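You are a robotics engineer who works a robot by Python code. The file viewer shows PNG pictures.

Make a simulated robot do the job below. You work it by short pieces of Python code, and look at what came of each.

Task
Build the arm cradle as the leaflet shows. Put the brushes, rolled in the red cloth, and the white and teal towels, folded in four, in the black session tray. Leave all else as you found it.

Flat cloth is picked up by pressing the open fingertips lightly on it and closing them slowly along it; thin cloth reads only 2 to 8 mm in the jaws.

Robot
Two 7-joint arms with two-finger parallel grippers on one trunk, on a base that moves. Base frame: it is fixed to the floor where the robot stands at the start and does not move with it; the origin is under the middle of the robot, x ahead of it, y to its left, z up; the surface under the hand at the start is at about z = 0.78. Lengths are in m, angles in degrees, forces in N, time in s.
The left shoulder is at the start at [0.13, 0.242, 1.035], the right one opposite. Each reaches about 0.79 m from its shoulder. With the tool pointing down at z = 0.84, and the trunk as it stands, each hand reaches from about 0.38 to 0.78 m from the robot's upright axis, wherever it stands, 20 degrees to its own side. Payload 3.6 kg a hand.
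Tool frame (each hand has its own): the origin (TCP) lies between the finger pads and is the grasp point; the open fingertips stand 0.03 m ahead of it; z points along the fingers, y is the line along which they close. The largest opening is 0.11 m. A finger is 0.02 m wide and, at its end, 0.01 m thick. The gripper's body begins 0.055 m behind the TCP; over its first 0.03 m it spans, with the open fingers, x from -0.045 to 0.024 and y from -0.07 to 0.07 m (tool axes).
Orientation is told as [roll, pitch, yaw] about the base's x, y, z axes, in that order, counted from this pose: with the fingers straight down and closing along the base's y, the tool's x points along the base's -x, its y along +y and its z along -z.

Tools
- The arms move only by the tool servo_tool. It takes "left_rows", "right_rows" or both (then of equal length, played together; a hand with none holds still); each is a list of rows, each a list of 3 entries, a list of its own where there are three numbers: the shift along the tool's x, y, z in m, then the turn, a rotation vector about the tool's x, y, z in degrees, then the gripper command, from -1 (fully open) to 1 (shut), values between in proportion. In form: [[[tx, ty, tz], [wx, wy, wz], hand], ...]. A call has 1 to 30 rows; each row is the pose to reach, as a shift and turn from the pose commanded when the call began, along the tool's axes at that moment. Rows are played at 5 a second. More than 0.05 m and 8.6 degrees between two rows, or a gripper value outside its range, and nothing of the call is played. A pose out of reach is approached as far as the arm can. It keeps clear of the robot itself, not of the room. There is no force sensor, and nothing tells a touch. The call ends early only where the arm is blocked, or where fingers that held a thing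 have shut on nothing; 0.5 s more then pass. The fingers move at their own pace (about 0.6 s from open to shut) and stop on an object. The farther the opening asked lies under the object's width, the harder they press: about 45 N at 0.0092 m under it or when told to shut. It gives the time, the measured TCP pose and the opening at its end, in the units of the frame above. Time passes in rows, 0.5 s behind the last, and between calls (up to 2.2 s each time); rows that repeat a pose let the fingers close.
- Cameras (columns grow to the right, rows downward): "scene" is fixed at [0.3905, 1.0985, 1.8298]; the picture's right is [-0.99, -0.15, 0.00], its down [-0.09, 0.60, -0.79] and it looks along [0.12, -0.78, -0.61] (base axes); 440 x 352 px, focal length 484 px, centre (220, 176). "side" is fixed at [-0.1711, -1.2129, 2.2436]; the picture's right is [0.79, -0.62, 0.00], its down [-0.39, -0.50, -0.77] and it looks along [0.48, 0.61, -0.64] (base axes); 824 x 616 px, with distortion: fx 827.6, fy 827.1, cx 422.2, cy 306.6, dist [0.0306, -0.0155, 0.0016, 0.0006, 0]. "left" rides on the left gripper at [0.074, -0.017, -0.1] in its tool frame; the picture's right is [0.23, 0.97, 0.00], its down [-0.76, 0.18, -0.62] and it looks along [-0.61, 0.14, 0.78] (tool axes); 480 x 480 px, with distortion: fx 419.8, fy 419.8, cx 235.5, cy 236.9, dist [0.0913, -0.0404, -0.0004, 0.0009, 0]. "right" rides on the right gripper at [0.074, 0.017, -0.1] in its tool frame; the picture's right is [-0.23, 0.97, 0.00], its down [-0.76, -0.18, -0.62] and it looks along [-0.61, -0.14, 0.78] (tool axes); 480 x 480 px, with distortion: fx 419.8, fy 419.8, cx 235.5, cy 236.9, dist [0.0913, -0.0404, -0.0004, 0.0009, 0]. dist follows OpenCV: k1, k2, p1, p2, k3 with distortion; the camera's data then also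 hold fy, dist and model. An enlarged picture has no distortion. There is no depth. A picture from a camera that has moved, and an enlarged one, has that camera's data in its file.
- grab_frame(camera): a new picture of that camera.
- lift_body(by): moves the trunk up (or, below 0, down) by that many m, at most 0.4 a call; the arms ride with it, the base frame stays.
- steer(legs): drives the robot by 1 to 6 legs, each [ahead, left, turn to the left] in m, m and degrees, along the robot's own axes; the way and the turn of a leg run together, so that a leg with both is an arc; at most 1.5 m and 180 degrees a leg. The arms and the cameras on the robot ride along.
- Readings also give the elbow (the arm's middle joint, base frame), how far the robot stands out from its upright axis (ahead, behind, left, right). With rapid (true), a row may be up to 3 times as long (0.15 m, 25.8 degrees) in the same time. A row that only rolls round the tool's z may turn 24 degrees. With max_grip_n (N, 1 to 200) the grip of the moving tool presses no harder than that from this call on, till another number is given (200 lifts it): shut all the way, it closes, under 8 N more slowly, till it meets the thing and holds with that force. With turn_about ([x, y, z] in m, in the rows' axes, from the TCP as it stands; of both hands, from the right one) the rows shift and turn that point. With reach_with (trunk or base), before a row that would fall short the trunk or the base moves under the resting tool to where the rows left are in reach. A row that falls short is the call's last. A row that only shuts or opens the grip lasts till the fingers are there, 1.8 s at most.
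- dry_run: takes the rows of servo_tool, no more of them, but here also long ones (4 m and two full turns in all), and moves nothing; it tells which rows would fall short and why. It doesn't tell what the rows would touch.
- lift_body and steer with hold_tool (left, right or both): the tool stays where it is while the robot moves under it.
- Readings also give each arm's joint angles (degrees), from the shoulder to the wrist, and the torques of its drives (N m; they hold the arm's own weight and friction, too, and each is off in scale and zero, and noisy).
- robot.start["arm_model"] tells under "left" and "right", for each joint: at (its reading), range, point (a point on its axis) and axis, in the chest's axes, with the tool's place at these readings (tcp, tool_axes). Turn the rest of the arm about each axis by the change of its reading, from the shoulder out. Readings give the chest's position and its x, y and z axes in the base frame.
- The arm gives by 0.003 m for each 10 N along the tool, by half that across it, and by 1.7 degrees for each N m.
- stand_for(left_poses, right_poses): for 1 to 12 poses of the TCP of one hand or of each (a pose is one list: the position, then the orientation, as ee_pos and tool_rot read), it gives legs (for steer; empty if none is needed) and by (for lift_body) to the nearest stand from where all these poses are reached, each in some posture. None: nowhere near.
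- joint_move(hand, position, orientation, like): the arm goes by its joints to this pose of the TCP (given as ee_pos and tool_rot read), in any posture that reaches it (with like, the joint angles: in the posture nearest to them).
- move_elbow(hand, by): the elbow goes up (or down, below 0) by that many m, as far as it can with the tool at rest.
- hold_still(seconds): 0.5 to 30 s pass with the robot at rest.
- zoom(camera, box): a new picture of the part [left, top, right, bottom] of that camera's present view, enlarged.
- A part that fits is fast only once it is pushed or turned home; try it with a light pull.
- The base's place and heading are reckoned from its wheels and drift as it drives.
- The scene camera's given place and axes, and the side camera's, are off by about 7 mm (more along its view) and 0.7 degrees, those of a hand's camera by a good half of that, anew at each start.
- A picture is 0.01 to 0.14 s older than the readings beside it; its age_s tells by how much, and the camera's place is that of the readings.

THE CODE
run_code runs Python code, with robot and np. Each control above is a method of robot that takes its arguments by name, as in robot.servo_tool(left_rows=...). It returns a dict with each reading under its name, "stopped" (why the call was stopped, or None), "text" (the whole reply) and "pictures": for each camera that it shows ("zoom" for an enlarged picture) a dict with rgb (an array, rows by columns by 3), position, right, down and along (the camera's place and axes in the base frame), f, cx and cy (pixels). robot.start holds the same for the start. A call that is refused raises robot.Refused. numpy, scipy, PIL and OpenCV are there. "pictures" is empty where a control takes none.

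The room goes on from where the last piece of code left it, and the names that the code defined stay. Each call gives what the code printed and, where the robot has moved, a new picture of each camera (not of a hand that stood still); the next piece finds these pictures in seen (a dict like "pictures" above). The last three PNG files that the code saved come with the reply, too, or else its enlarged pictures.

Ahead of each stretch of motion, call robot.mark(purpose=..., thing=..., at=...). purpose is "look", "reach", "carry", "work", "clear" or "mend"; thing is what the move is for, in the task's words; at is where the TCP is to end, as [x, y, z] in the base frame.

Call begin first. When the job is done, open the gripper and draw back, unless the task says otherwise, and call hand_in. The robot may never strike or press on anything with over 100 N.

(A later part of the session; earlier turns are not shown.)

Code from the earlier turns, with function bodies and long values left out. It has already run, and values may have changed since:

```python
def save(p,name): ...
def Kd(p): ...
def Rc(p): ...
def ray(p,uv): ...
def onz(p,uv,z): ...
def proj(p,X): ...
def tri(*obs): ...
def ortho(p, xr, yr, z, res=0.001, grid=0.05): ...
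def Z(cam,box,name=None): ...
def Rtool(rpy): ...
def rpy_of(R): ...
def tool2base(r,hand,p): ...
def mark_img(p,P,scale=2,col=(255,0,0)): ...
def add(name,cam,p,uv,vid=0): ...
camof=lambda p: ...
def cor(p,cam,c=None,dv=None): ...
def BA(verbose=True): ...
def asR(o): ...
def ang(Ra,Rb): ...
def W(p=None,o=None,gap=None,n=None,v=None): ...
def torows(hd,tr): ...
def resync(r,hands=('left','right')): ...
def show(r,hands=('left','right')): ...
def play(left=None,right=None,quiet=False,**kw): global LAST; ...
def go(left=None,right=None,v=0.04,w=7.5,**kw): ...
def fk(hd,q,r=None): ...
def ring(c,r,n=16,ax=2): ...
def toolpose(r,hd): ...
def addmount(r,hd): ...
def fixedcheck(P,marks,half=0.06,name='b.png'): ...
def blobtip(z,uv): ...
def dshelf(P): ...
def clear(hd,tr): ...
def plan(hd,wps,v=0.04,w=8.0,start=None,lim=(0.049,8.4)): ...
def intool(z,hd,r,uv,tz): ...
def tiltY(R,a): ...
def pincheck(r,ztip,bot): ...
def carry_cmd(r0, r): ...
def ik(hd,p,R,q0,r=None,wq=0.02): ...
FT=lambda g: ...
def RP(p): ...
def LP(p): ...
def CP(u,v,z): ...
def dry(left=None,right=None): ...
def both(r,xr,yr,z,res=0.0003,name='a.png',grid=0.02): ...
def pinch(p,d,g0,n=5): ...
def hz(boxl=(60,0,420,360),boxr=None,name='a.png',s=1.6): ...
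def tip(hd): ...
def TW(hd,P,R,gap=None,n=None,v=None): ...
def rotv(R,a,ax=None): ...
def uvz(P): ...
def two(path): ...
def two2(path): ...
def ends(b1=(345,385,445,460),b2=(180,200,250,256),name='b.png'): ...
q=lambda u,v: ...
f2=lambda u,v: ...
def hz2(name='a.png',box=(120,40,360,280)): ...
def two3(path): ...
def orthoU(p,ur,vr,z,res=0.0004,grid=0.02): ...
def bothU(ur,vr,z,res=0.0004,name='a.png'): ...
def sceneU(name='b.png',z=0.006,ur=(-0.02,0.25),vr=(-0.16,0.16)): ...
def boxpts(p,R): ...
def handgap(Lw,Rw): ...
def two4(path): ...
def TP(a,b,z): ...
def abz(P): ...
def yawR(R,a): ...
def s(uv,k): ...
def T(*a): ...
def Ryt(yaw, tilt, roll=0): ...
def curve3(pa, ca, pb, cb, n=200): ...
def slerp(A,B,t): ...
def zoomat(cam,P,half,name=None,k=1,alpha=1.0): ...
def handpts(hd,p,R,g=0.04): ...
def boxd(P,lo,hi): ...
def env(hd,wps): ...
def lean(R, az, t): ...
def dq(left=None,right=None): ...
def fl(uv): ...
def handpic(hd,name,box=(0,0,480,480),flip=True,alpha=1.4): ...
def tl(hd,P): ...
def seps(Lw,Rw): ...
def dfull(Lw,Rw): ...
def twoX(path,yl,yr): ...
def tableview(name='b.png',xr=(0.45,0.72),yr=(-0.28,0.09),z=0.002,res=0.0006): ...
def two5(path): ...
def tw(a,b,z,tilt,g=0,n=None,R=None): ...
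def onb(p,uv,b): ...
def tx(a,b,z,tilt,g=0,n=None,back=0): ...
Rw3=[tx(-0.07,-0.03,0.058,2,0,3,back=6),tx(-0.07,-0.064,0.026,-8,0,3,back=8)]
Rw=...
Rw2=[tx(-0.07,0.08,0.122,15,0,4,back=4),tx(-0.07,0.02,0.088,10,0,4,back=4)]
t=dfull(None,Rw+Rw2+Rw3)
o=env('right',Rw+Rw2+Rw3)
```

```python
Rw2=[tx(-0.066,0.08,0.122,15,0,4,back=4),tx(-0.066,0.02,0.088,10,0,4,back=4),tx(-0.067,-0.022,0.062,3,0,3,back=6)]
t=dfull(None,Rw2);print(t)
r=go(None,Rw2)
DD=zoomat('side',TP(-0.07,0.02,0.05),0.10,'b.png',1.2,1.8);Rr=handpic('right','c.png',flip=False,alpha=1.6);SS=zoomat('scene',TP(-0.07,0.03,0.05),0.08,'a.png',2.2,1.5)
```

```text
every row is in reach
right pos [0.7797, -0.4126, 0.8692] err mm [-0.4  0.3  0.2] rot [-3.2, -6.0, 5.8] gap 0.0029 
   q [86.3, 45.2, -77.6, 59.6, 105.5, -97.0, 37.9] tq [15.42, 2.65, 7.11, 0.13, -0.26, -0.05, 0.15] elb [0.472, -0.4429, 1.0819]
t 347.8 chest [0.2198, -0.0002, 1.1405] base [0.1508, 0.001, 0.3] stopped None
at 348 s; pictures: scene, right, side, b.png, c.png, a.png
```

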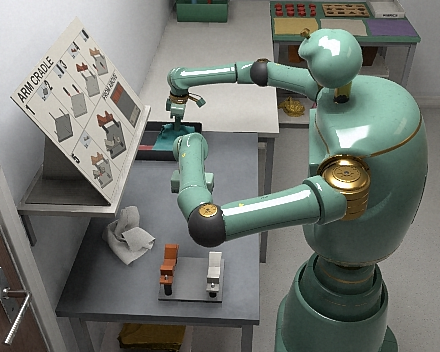

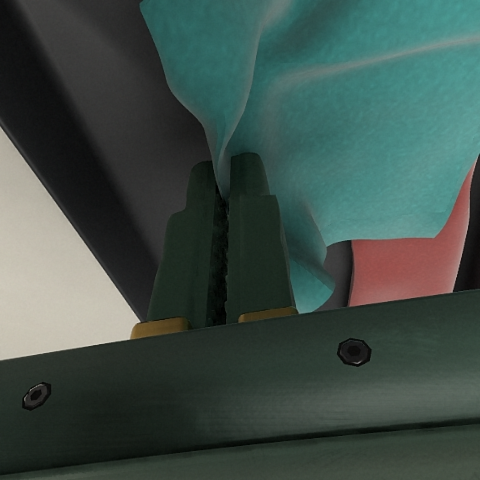

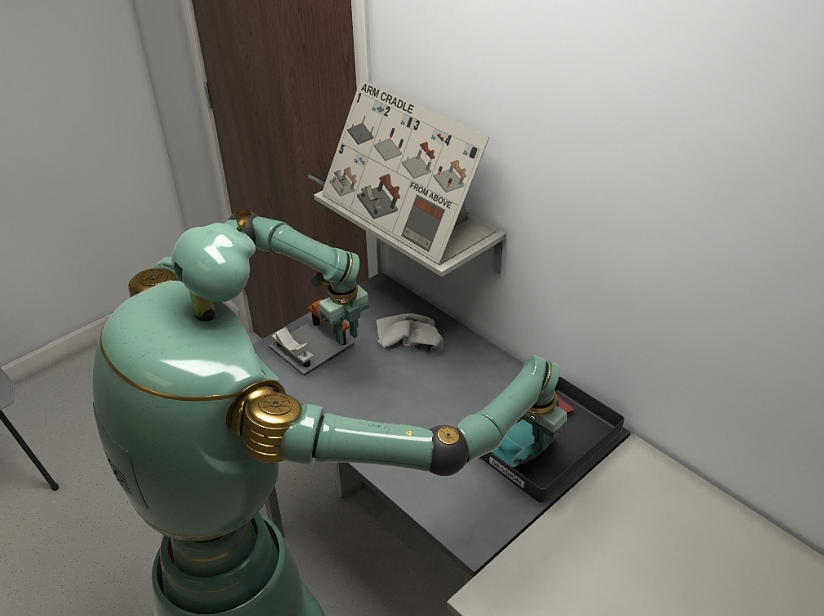

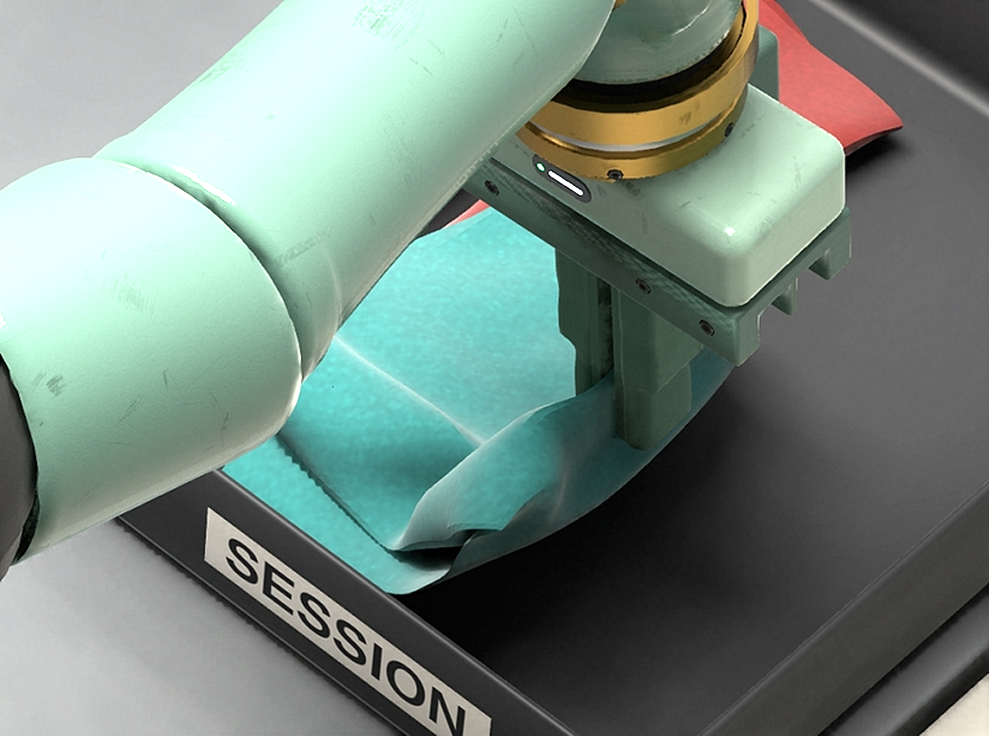

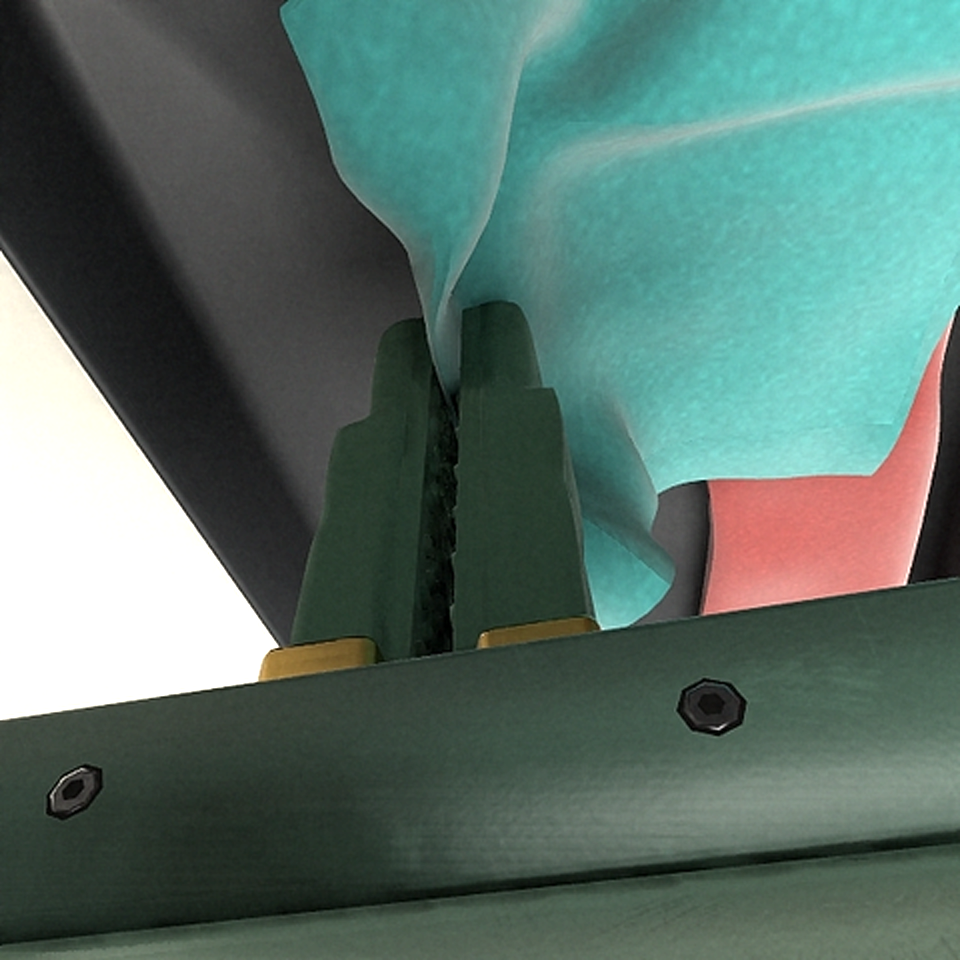

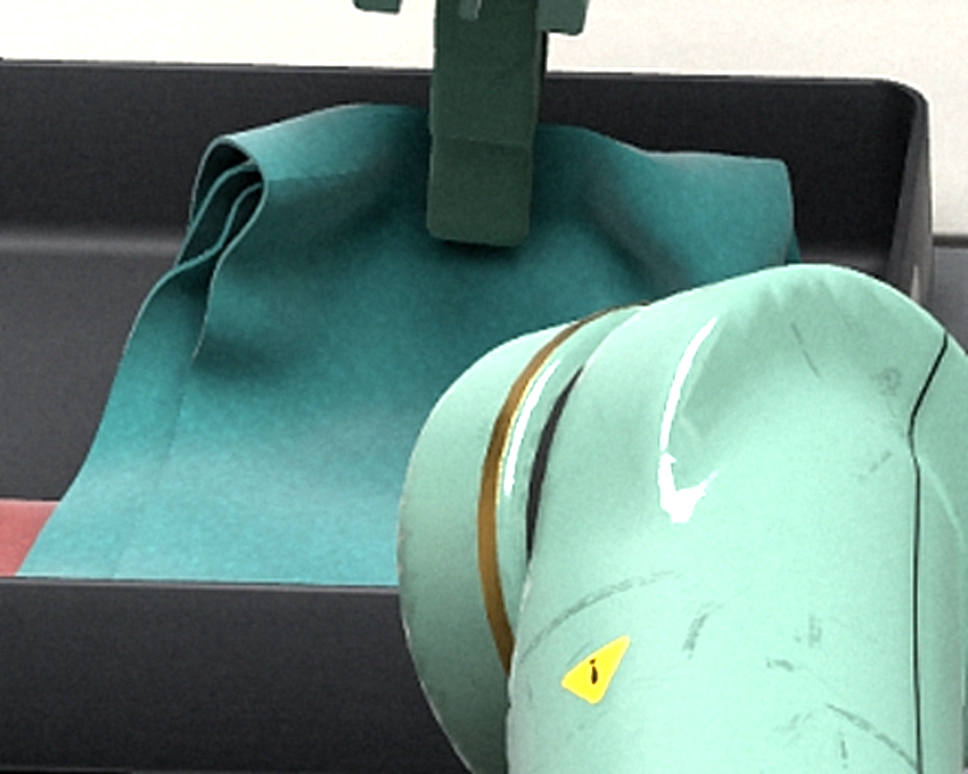

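```python
print(tip('right'), abz(tip('right')))
```

```text
[ 0.78336773 -0.40920762  0.8425    ] [-0.067 -0.022  0.062]
at 348 s; pictures: none, as the robot has not moved
```

```python
A=zoomat('side',TP(-0.04,0,0.04),0.16,'a.png',k=1.5,alpha=1.2)
B=zoomat('scene',TP(-0.04,0,0.04),0.16,'b.png',k=2,alpha=1.2)
C=handpic('right','c.png')
```

```text
at 348 s; pictures: a.png, b.png, c.png
```

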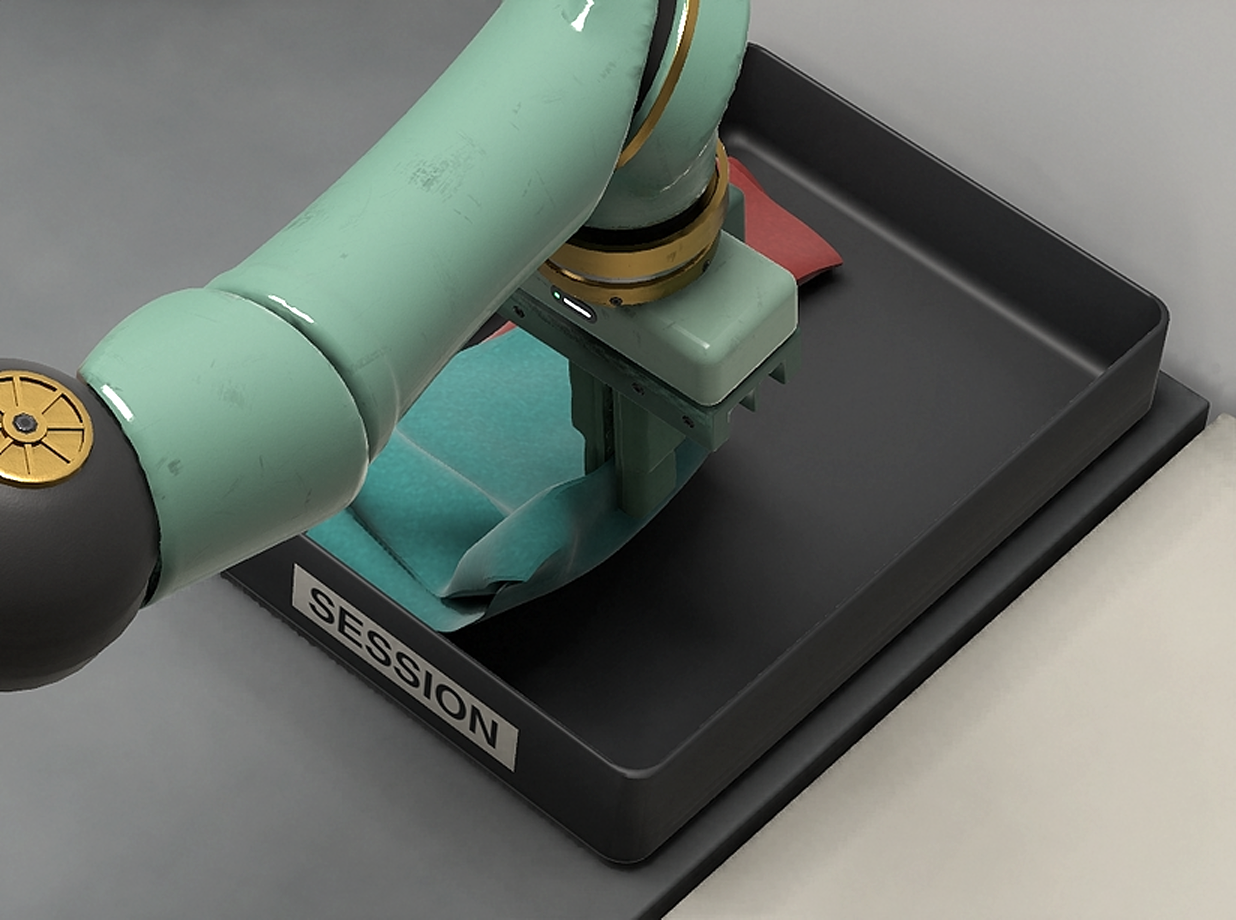

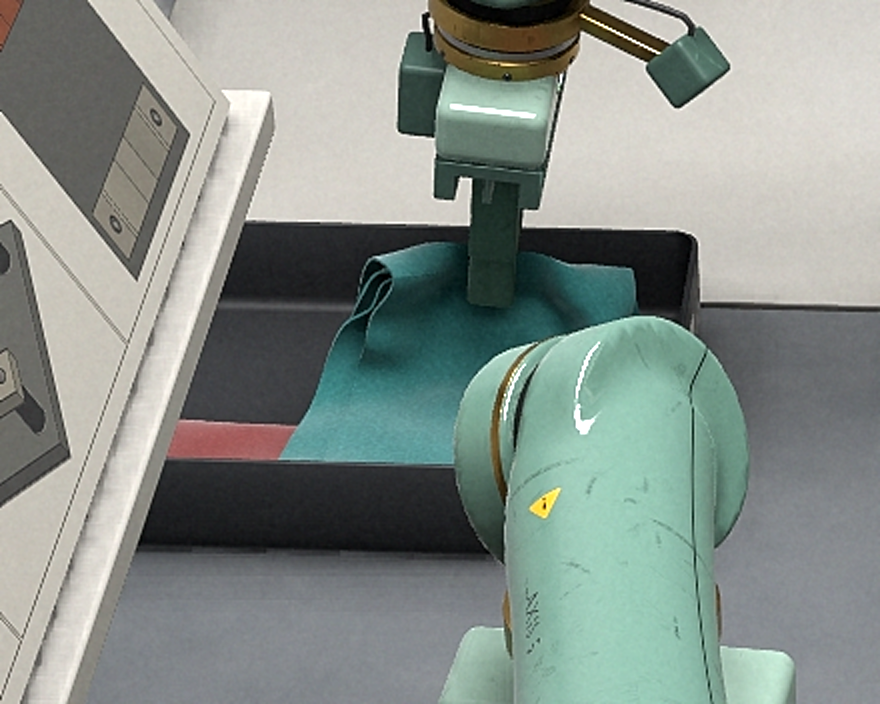

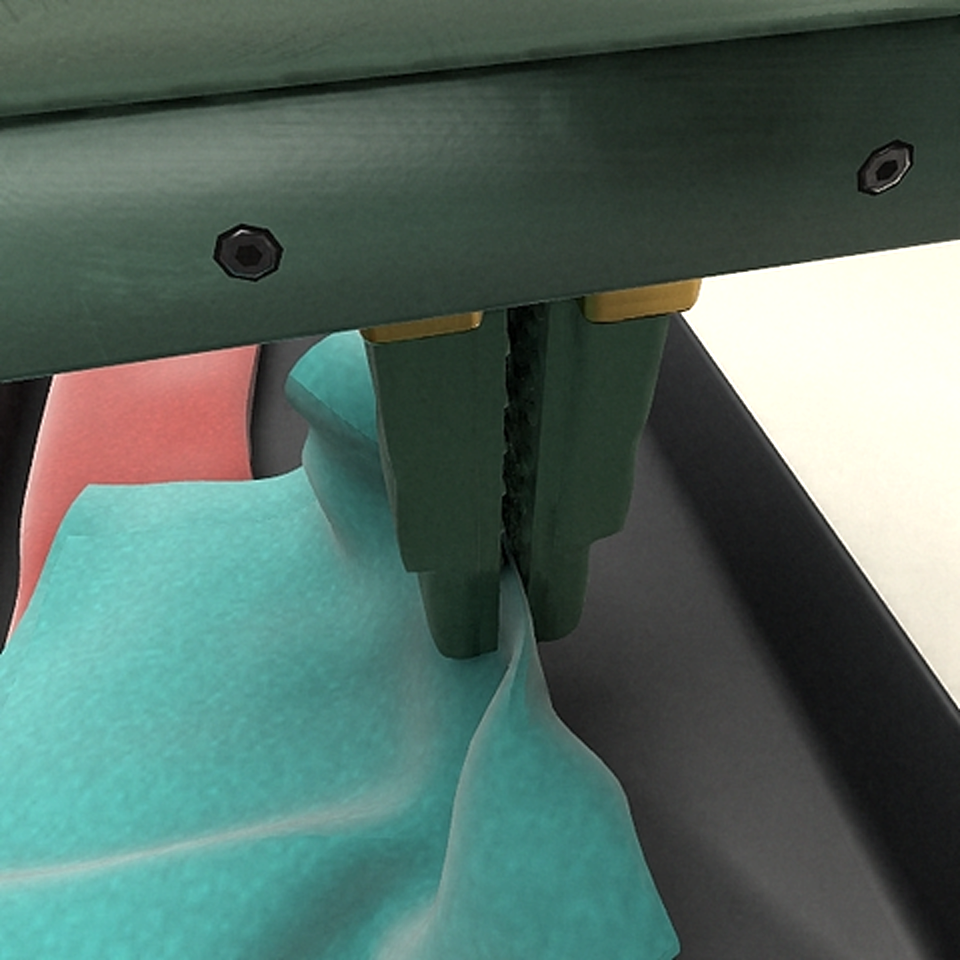

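```python
wps=[tx(-0.068,-0.064,0.026,-8,0,3,back=8)]
print(dq(None,wps)[:300]); env('right',wps)
robot.mark(purpose='carry',thing='teal towel',at=list(wps[-1]['p']))
r=go(right=wps); show(r) if 'show' in globals() else None
A=zoomat('side',TP(-0.04,0,0.04),0.16,'a.png',k=1.5,alpha=1.2)
B=zoomat('scene',TP(-0.04,0,0.04),0.16,'b.png',k=2,alpha=1.2)
C=handpic('right','c.png')
```

```text
every row is in reach
right min cradle 0.521 table 0.023 tray 0.015 shelf 0.304
right pos [0.7814, -0.4603, 0.8331] err mm [-1.2  0.3  0.5] rot [8.0, -8.0, 4.5] gap 0.0029 
   q [81.5, 42.5, -70.0, 38.6, 112.6, -91.2, 14.7] tq [14.89, 4.27, 5.82, 0.53, -0.08, 0.24, 0.14] elb [0.4761, -0.4331, 1.063]
t 348.9 chest [0.2197, -0.0005, 1.1405] base [0.1508, 0.001, 0.3] stopped None
left pos [0.6198, 0.099, 0.9324] err mm [0.8 0.  0.4] rot [-0.3, 0.0, -89.9] gap 0.0299 
   q [98.0, 29.9, -88.9, 106.3, 123.1, -110.0, 22.0] tq [13.75, -0.13, 7.97, -0.61, 0.06, -0.04, 0.06] elb [0.5229, 0.372, 1.122]
right pos [0.7814, -0.4603, 0.8331] err mm [-1.2  0.3  0.5] rot [8.0, -8.0, 4.5] gap 0.0029 
   q [81.5, 42.5, -70.0, 38.6, 112.6, -91.2, 14.7] tq [14.89, 4.27, 5.82, 0.53, -0.08, 0.24, 0.14] elb [0.4761, -0.4331, 1.063]
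t 348.9 chest [0.2197, -0.0005, 1.1405] base [0.1508, 0.001, 0.3] stopped None
at 349 s; pictures: scene, right, side, a.png, b.png, c.png
```

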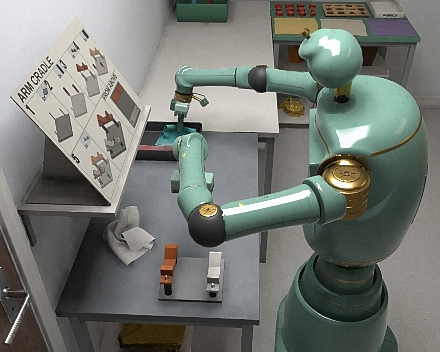

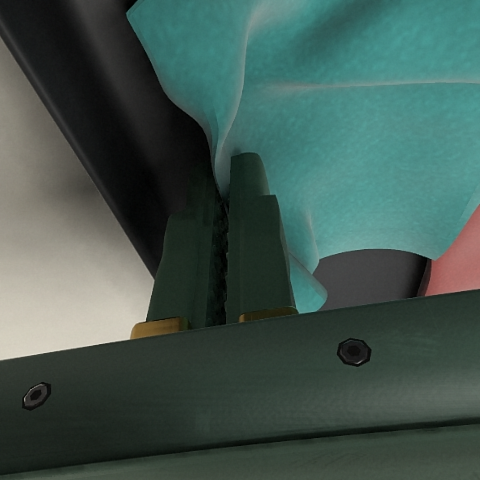

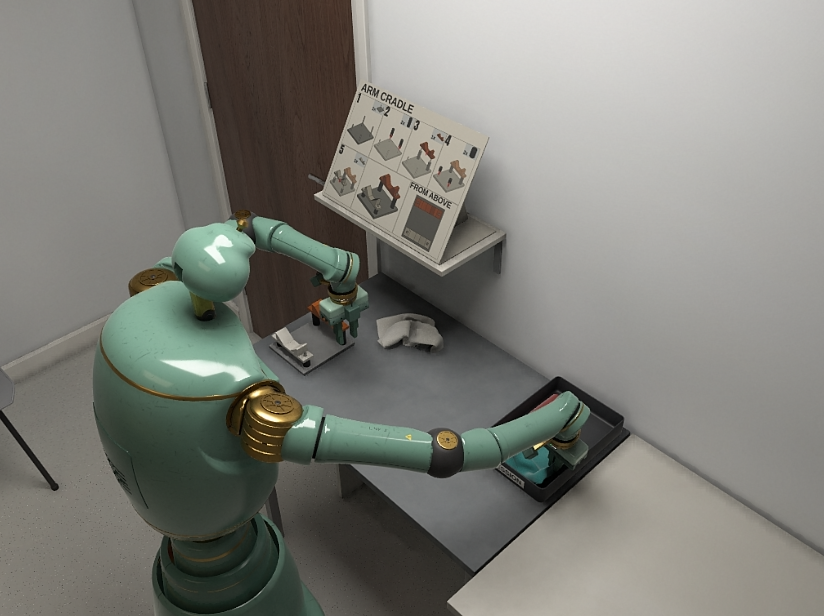

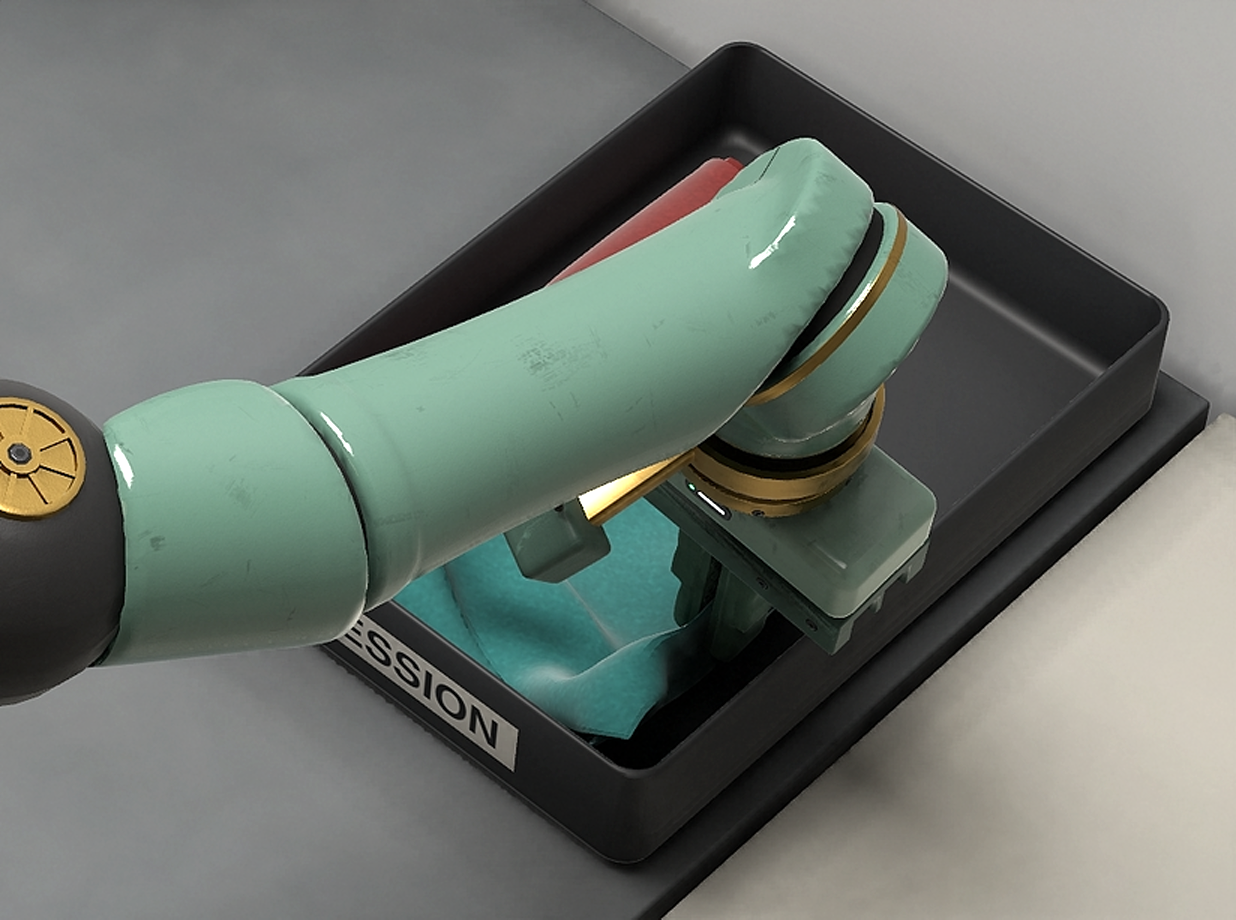

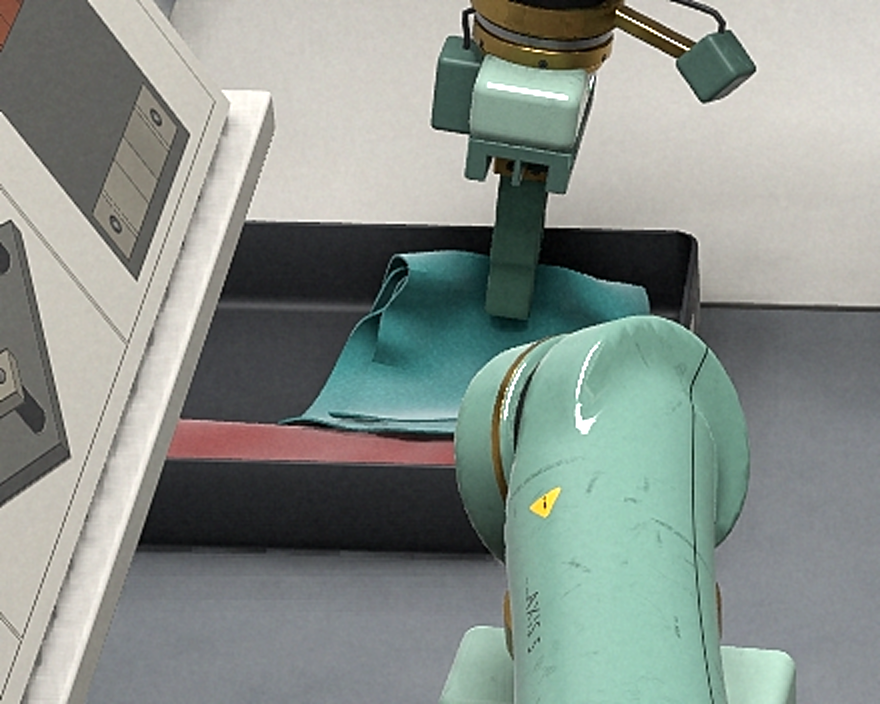

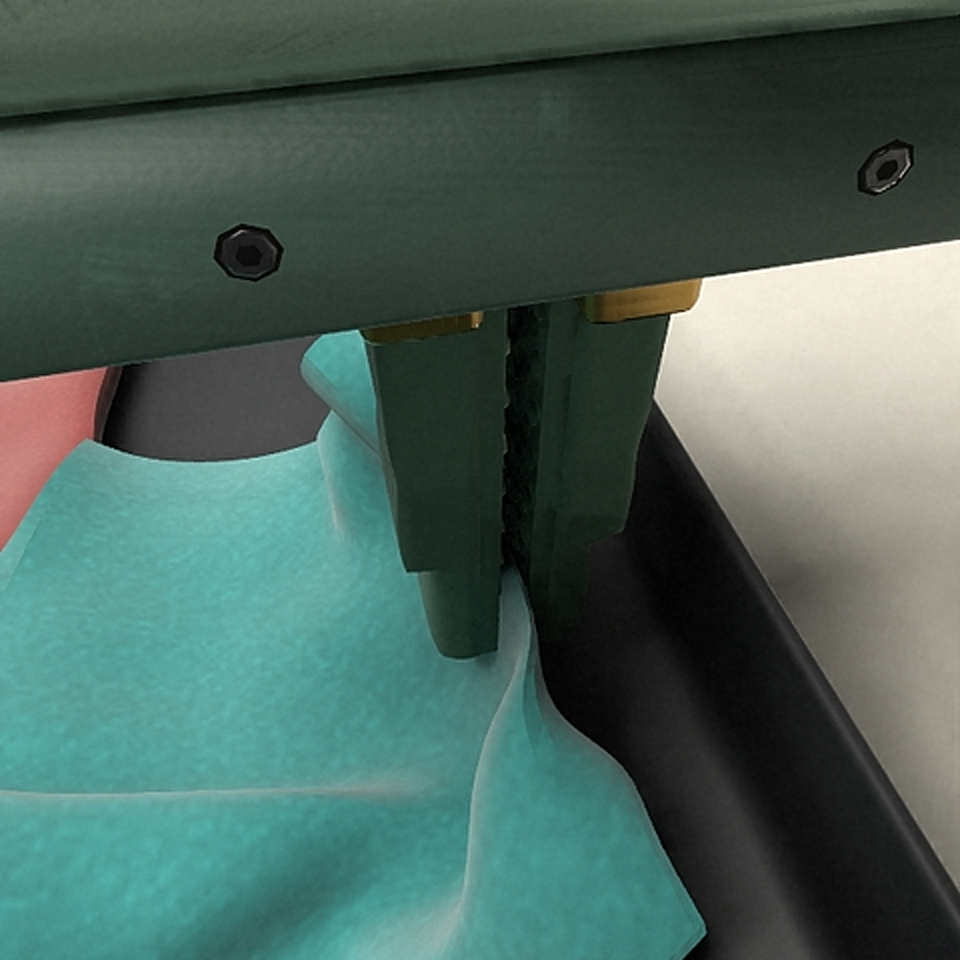

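```python
wps=[tx(-0.068,-0.063,0.026,-8,0.022,3,back=8),tx(-0.068,-0.063,0.027,-8,0.022,1,back=8)]
wps2=[tx(-0.07,-0.066,0.06,-8,0.022,2,back=8),tx(-0.075,-0.06,0.11,-3,0.03,2,back=6)]
print(dq(None,wps+wps2)[:300]); env('right',wps+wps2)
robot.mark(purpose='clear',thing='teal towel',at=list(wps2[-1]['p']))
r=go(right=wps)
A=zoomat('side',TP(-0.04,0,0.04),0.16,'a.png',k=1.5,alpha=1.2)
B=zoomat('scene',TP(-0.04,0,0.04),0.16,'b.png',k=2,alpha=1.2)
C=handpic('right','c.png')
```

```text
every row is in reach
right min cradle 0.557 table 0.022 tray 0.005 shelf 0.317
right pos [0.7814, -0.4595, 0.8342] err mm [-1.1  0.1  0.6] rot [7.9, -7.9, 4.5] gap 0.0217 
   q [81.6, 42.5, -69.9, 38.7, 112.5, -91.5, 15.1] tq [15.15, 4.14, 5.64, 0.16, -0.04, 0.1, 0.12] elb [0.4759, -0.432, 1.0629]
t 350.9 chest [0.2197, -0.0005, 1.1405] base [0.1508, 0.001, 0.3] stopped None
at 351 s; pictures: scene, right, side, a.png, b.png, c.png
```

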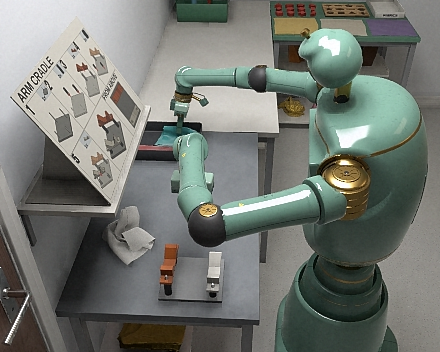

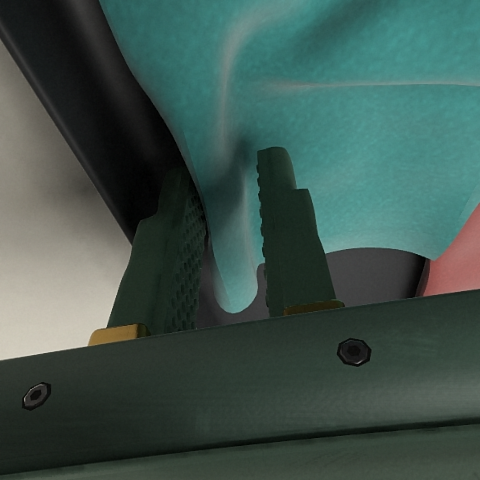

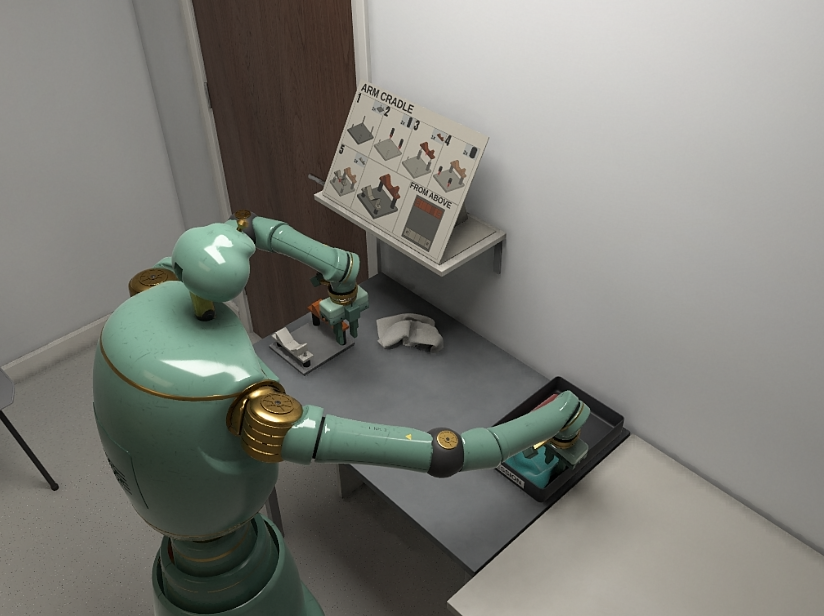

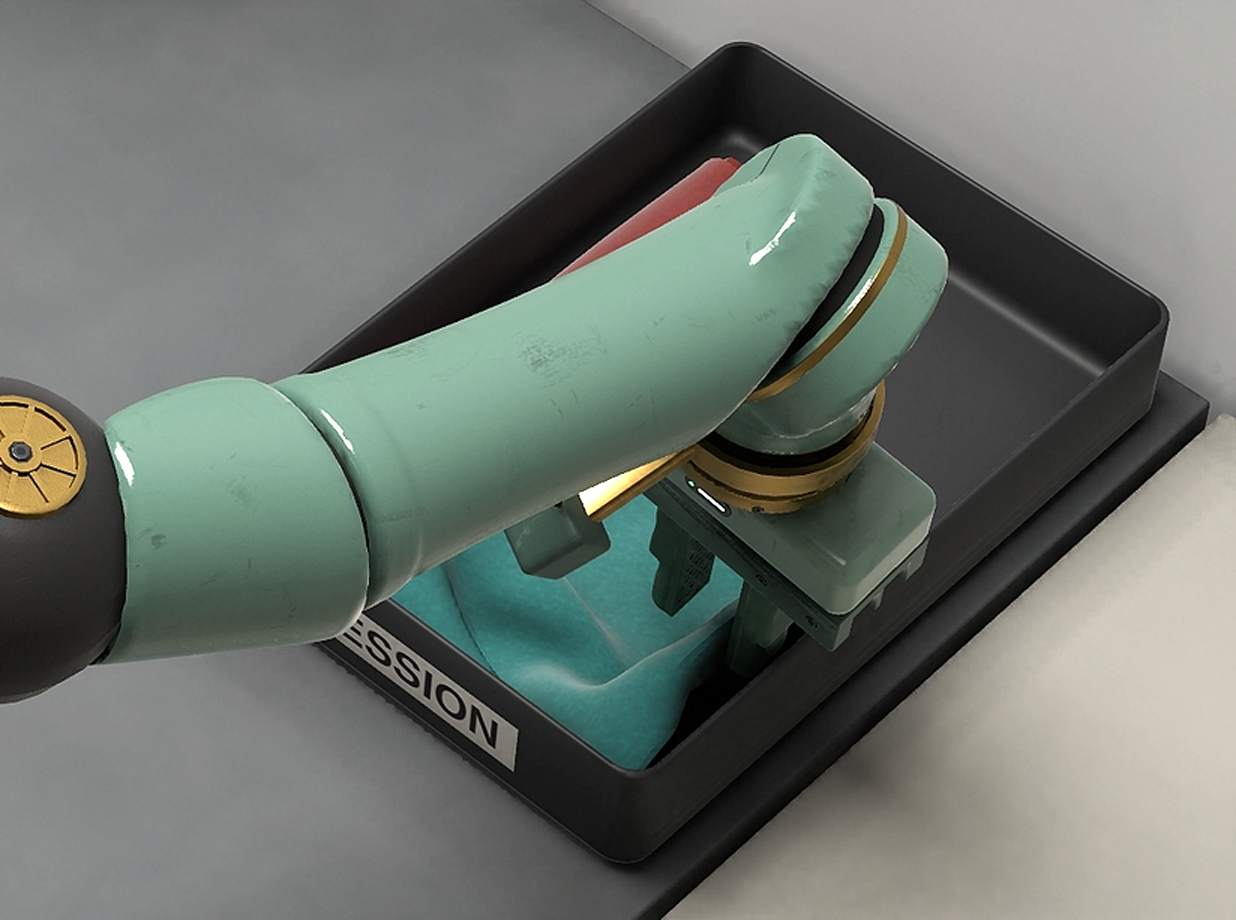

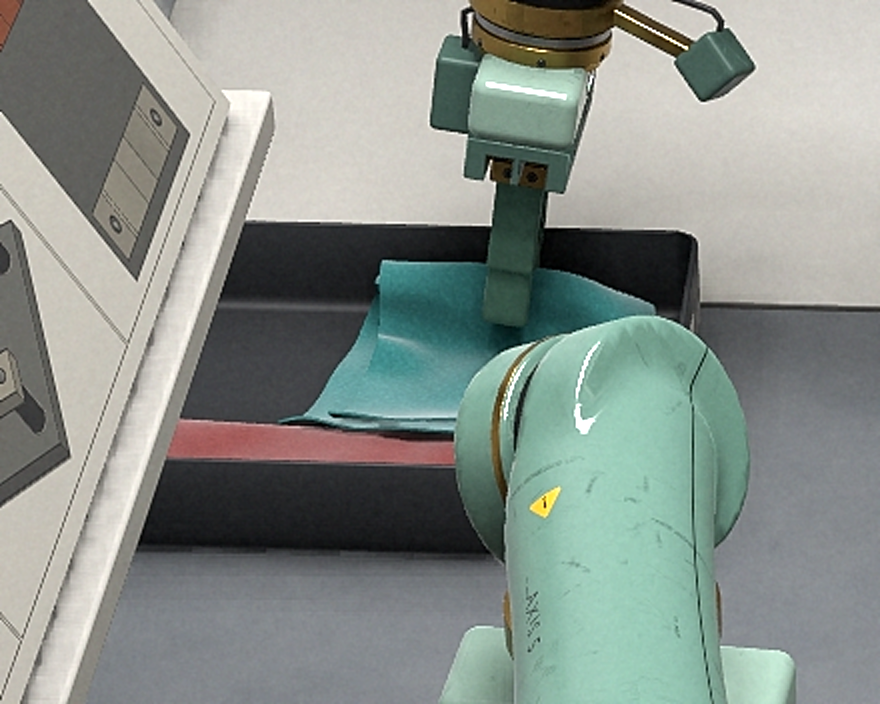

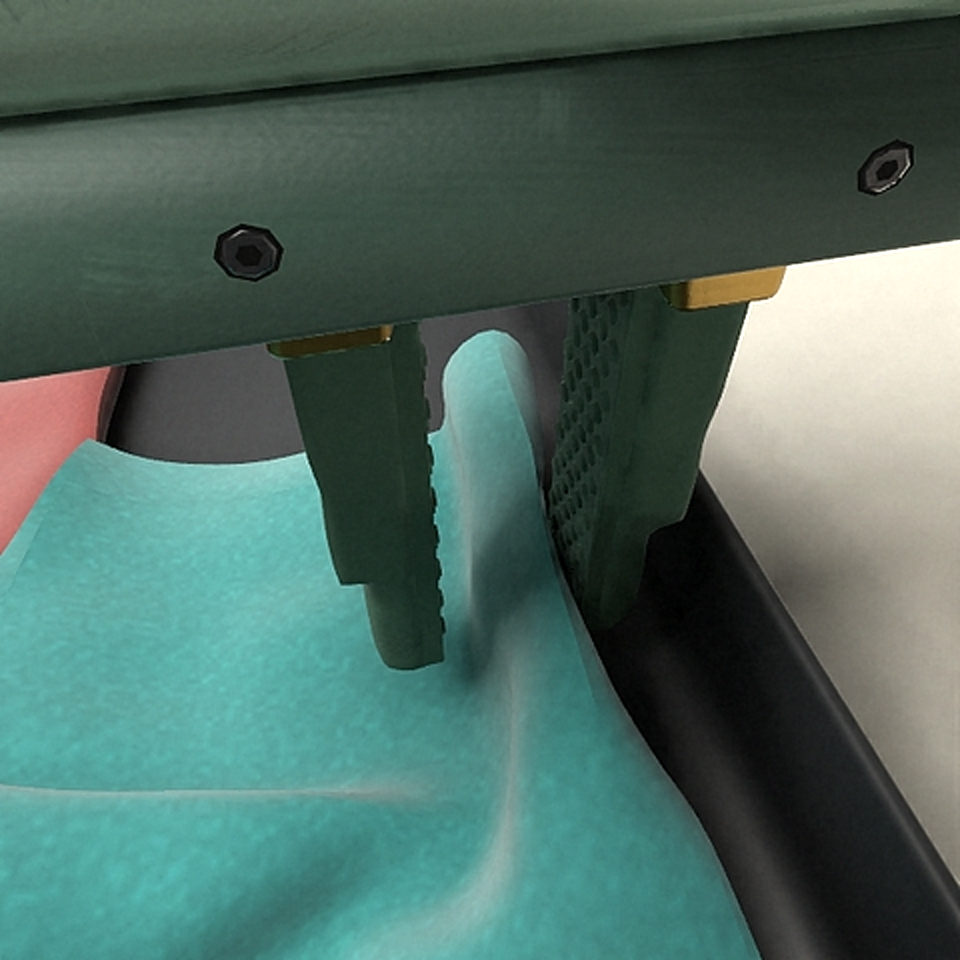

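```python
wps2=[tx(-0.069,-0.066,0.06,-8,0.022,2,back=8),tx(-0.075,-0.055,0.125,0,0.03,2,back=6)]
print(dq(None,wps2)[:300]); env('right',wps2)
robot.mark(purpose='clear',thing='teal towel',at=list(wps2[-1]['p']))
r=go(right=wps2)
A=zoomat('side',TP(-0.04,0,0.04),0.16,'a.png',k=1.5,alpha=1.2)
B=zoomat('scene',TP(-0.04,0,0.04),0.16,'b.png',k=2,alpha=1.2)
C=handpic('right','c.png')
```

```text
every row is in reach
right min cradle 0.550 table 0.039 tray 0.008 shelf 0.302
right pos [0.7747, -0.4483, 0.9319] err mm [-0.7 -0.2 -0.1] rot [-0.2, -6.2, 5.3] gap 0.0304 
   q [92.3, 48.6, -76.0, 56.9, 113.8, -105.1, 35.2] tq [15.0, 1.75, 7.22, -0.35, -0.14, -0.04, 0.07] elb [0.4641, -0.457, 1.1111]
t 352.2 chest [0.2195, -0.0003, 1.1412] base [0.1508, 0.001, 0.3] stopped None
at 352 s; pictures: scene, right, side, a.png, b.png, c.png
```

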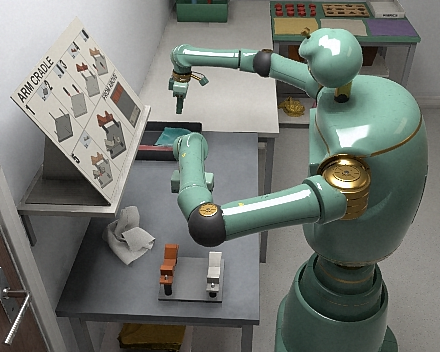

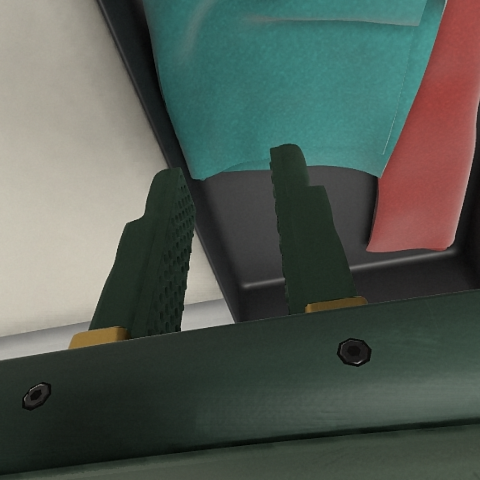

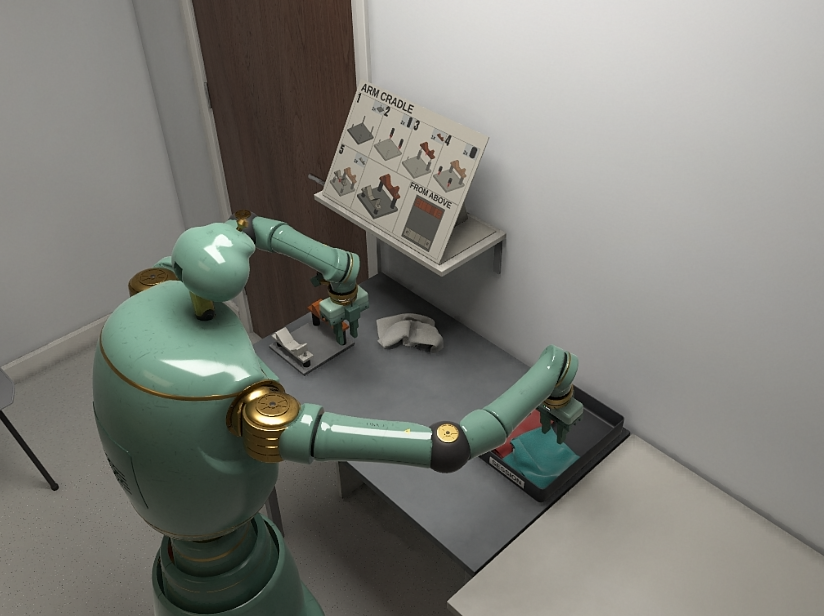

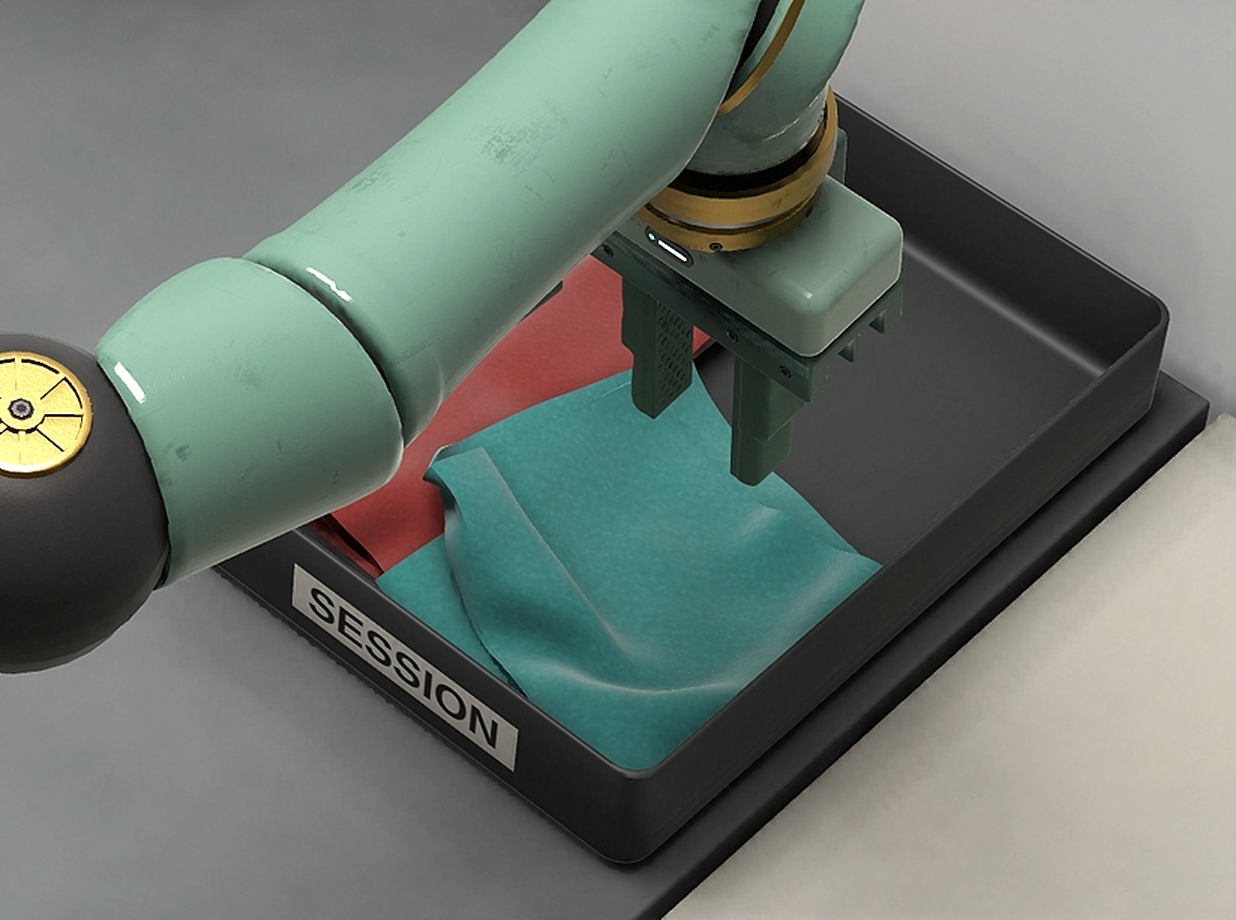

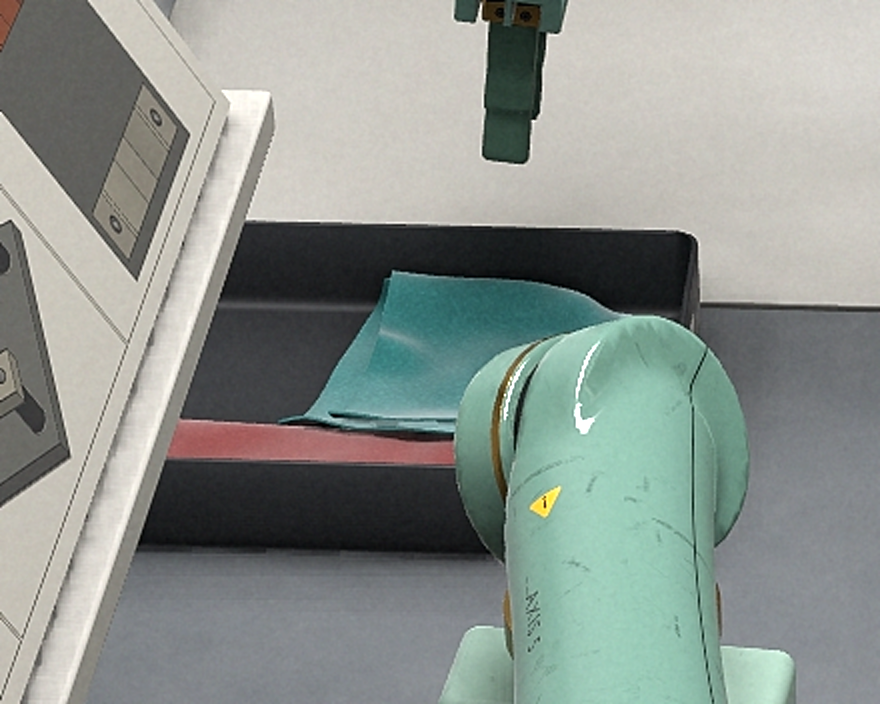

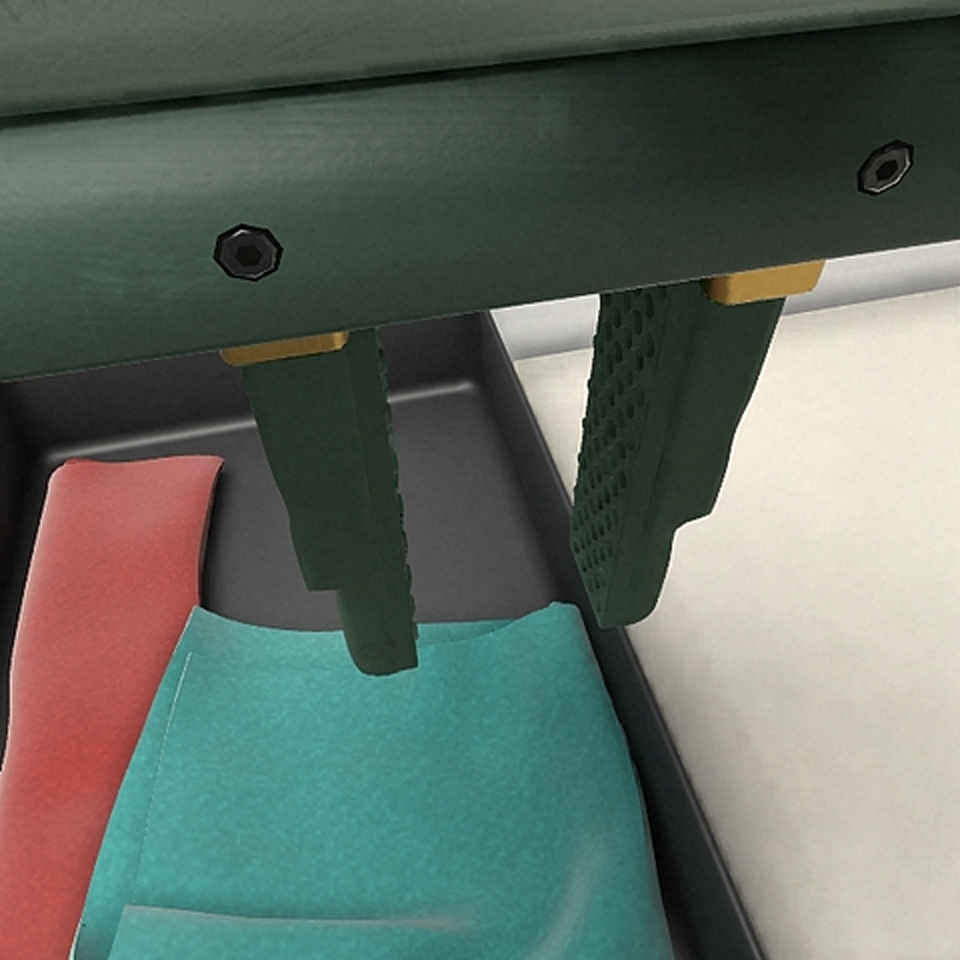

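```python
A=zoomat('side',TP(-0.095,0.0,0.02),0.075,'a.png',k=1.5,alpha=1.5)
C=handpic('right','c.png',box=(240,0,480,240),alpha=1.6)
print(A['rgb'].shape, C['rgb'].shape)
```

```text
(613, 824, 3) (480, 480, 3)
at 352 s; pictures: a.png, c.png
```

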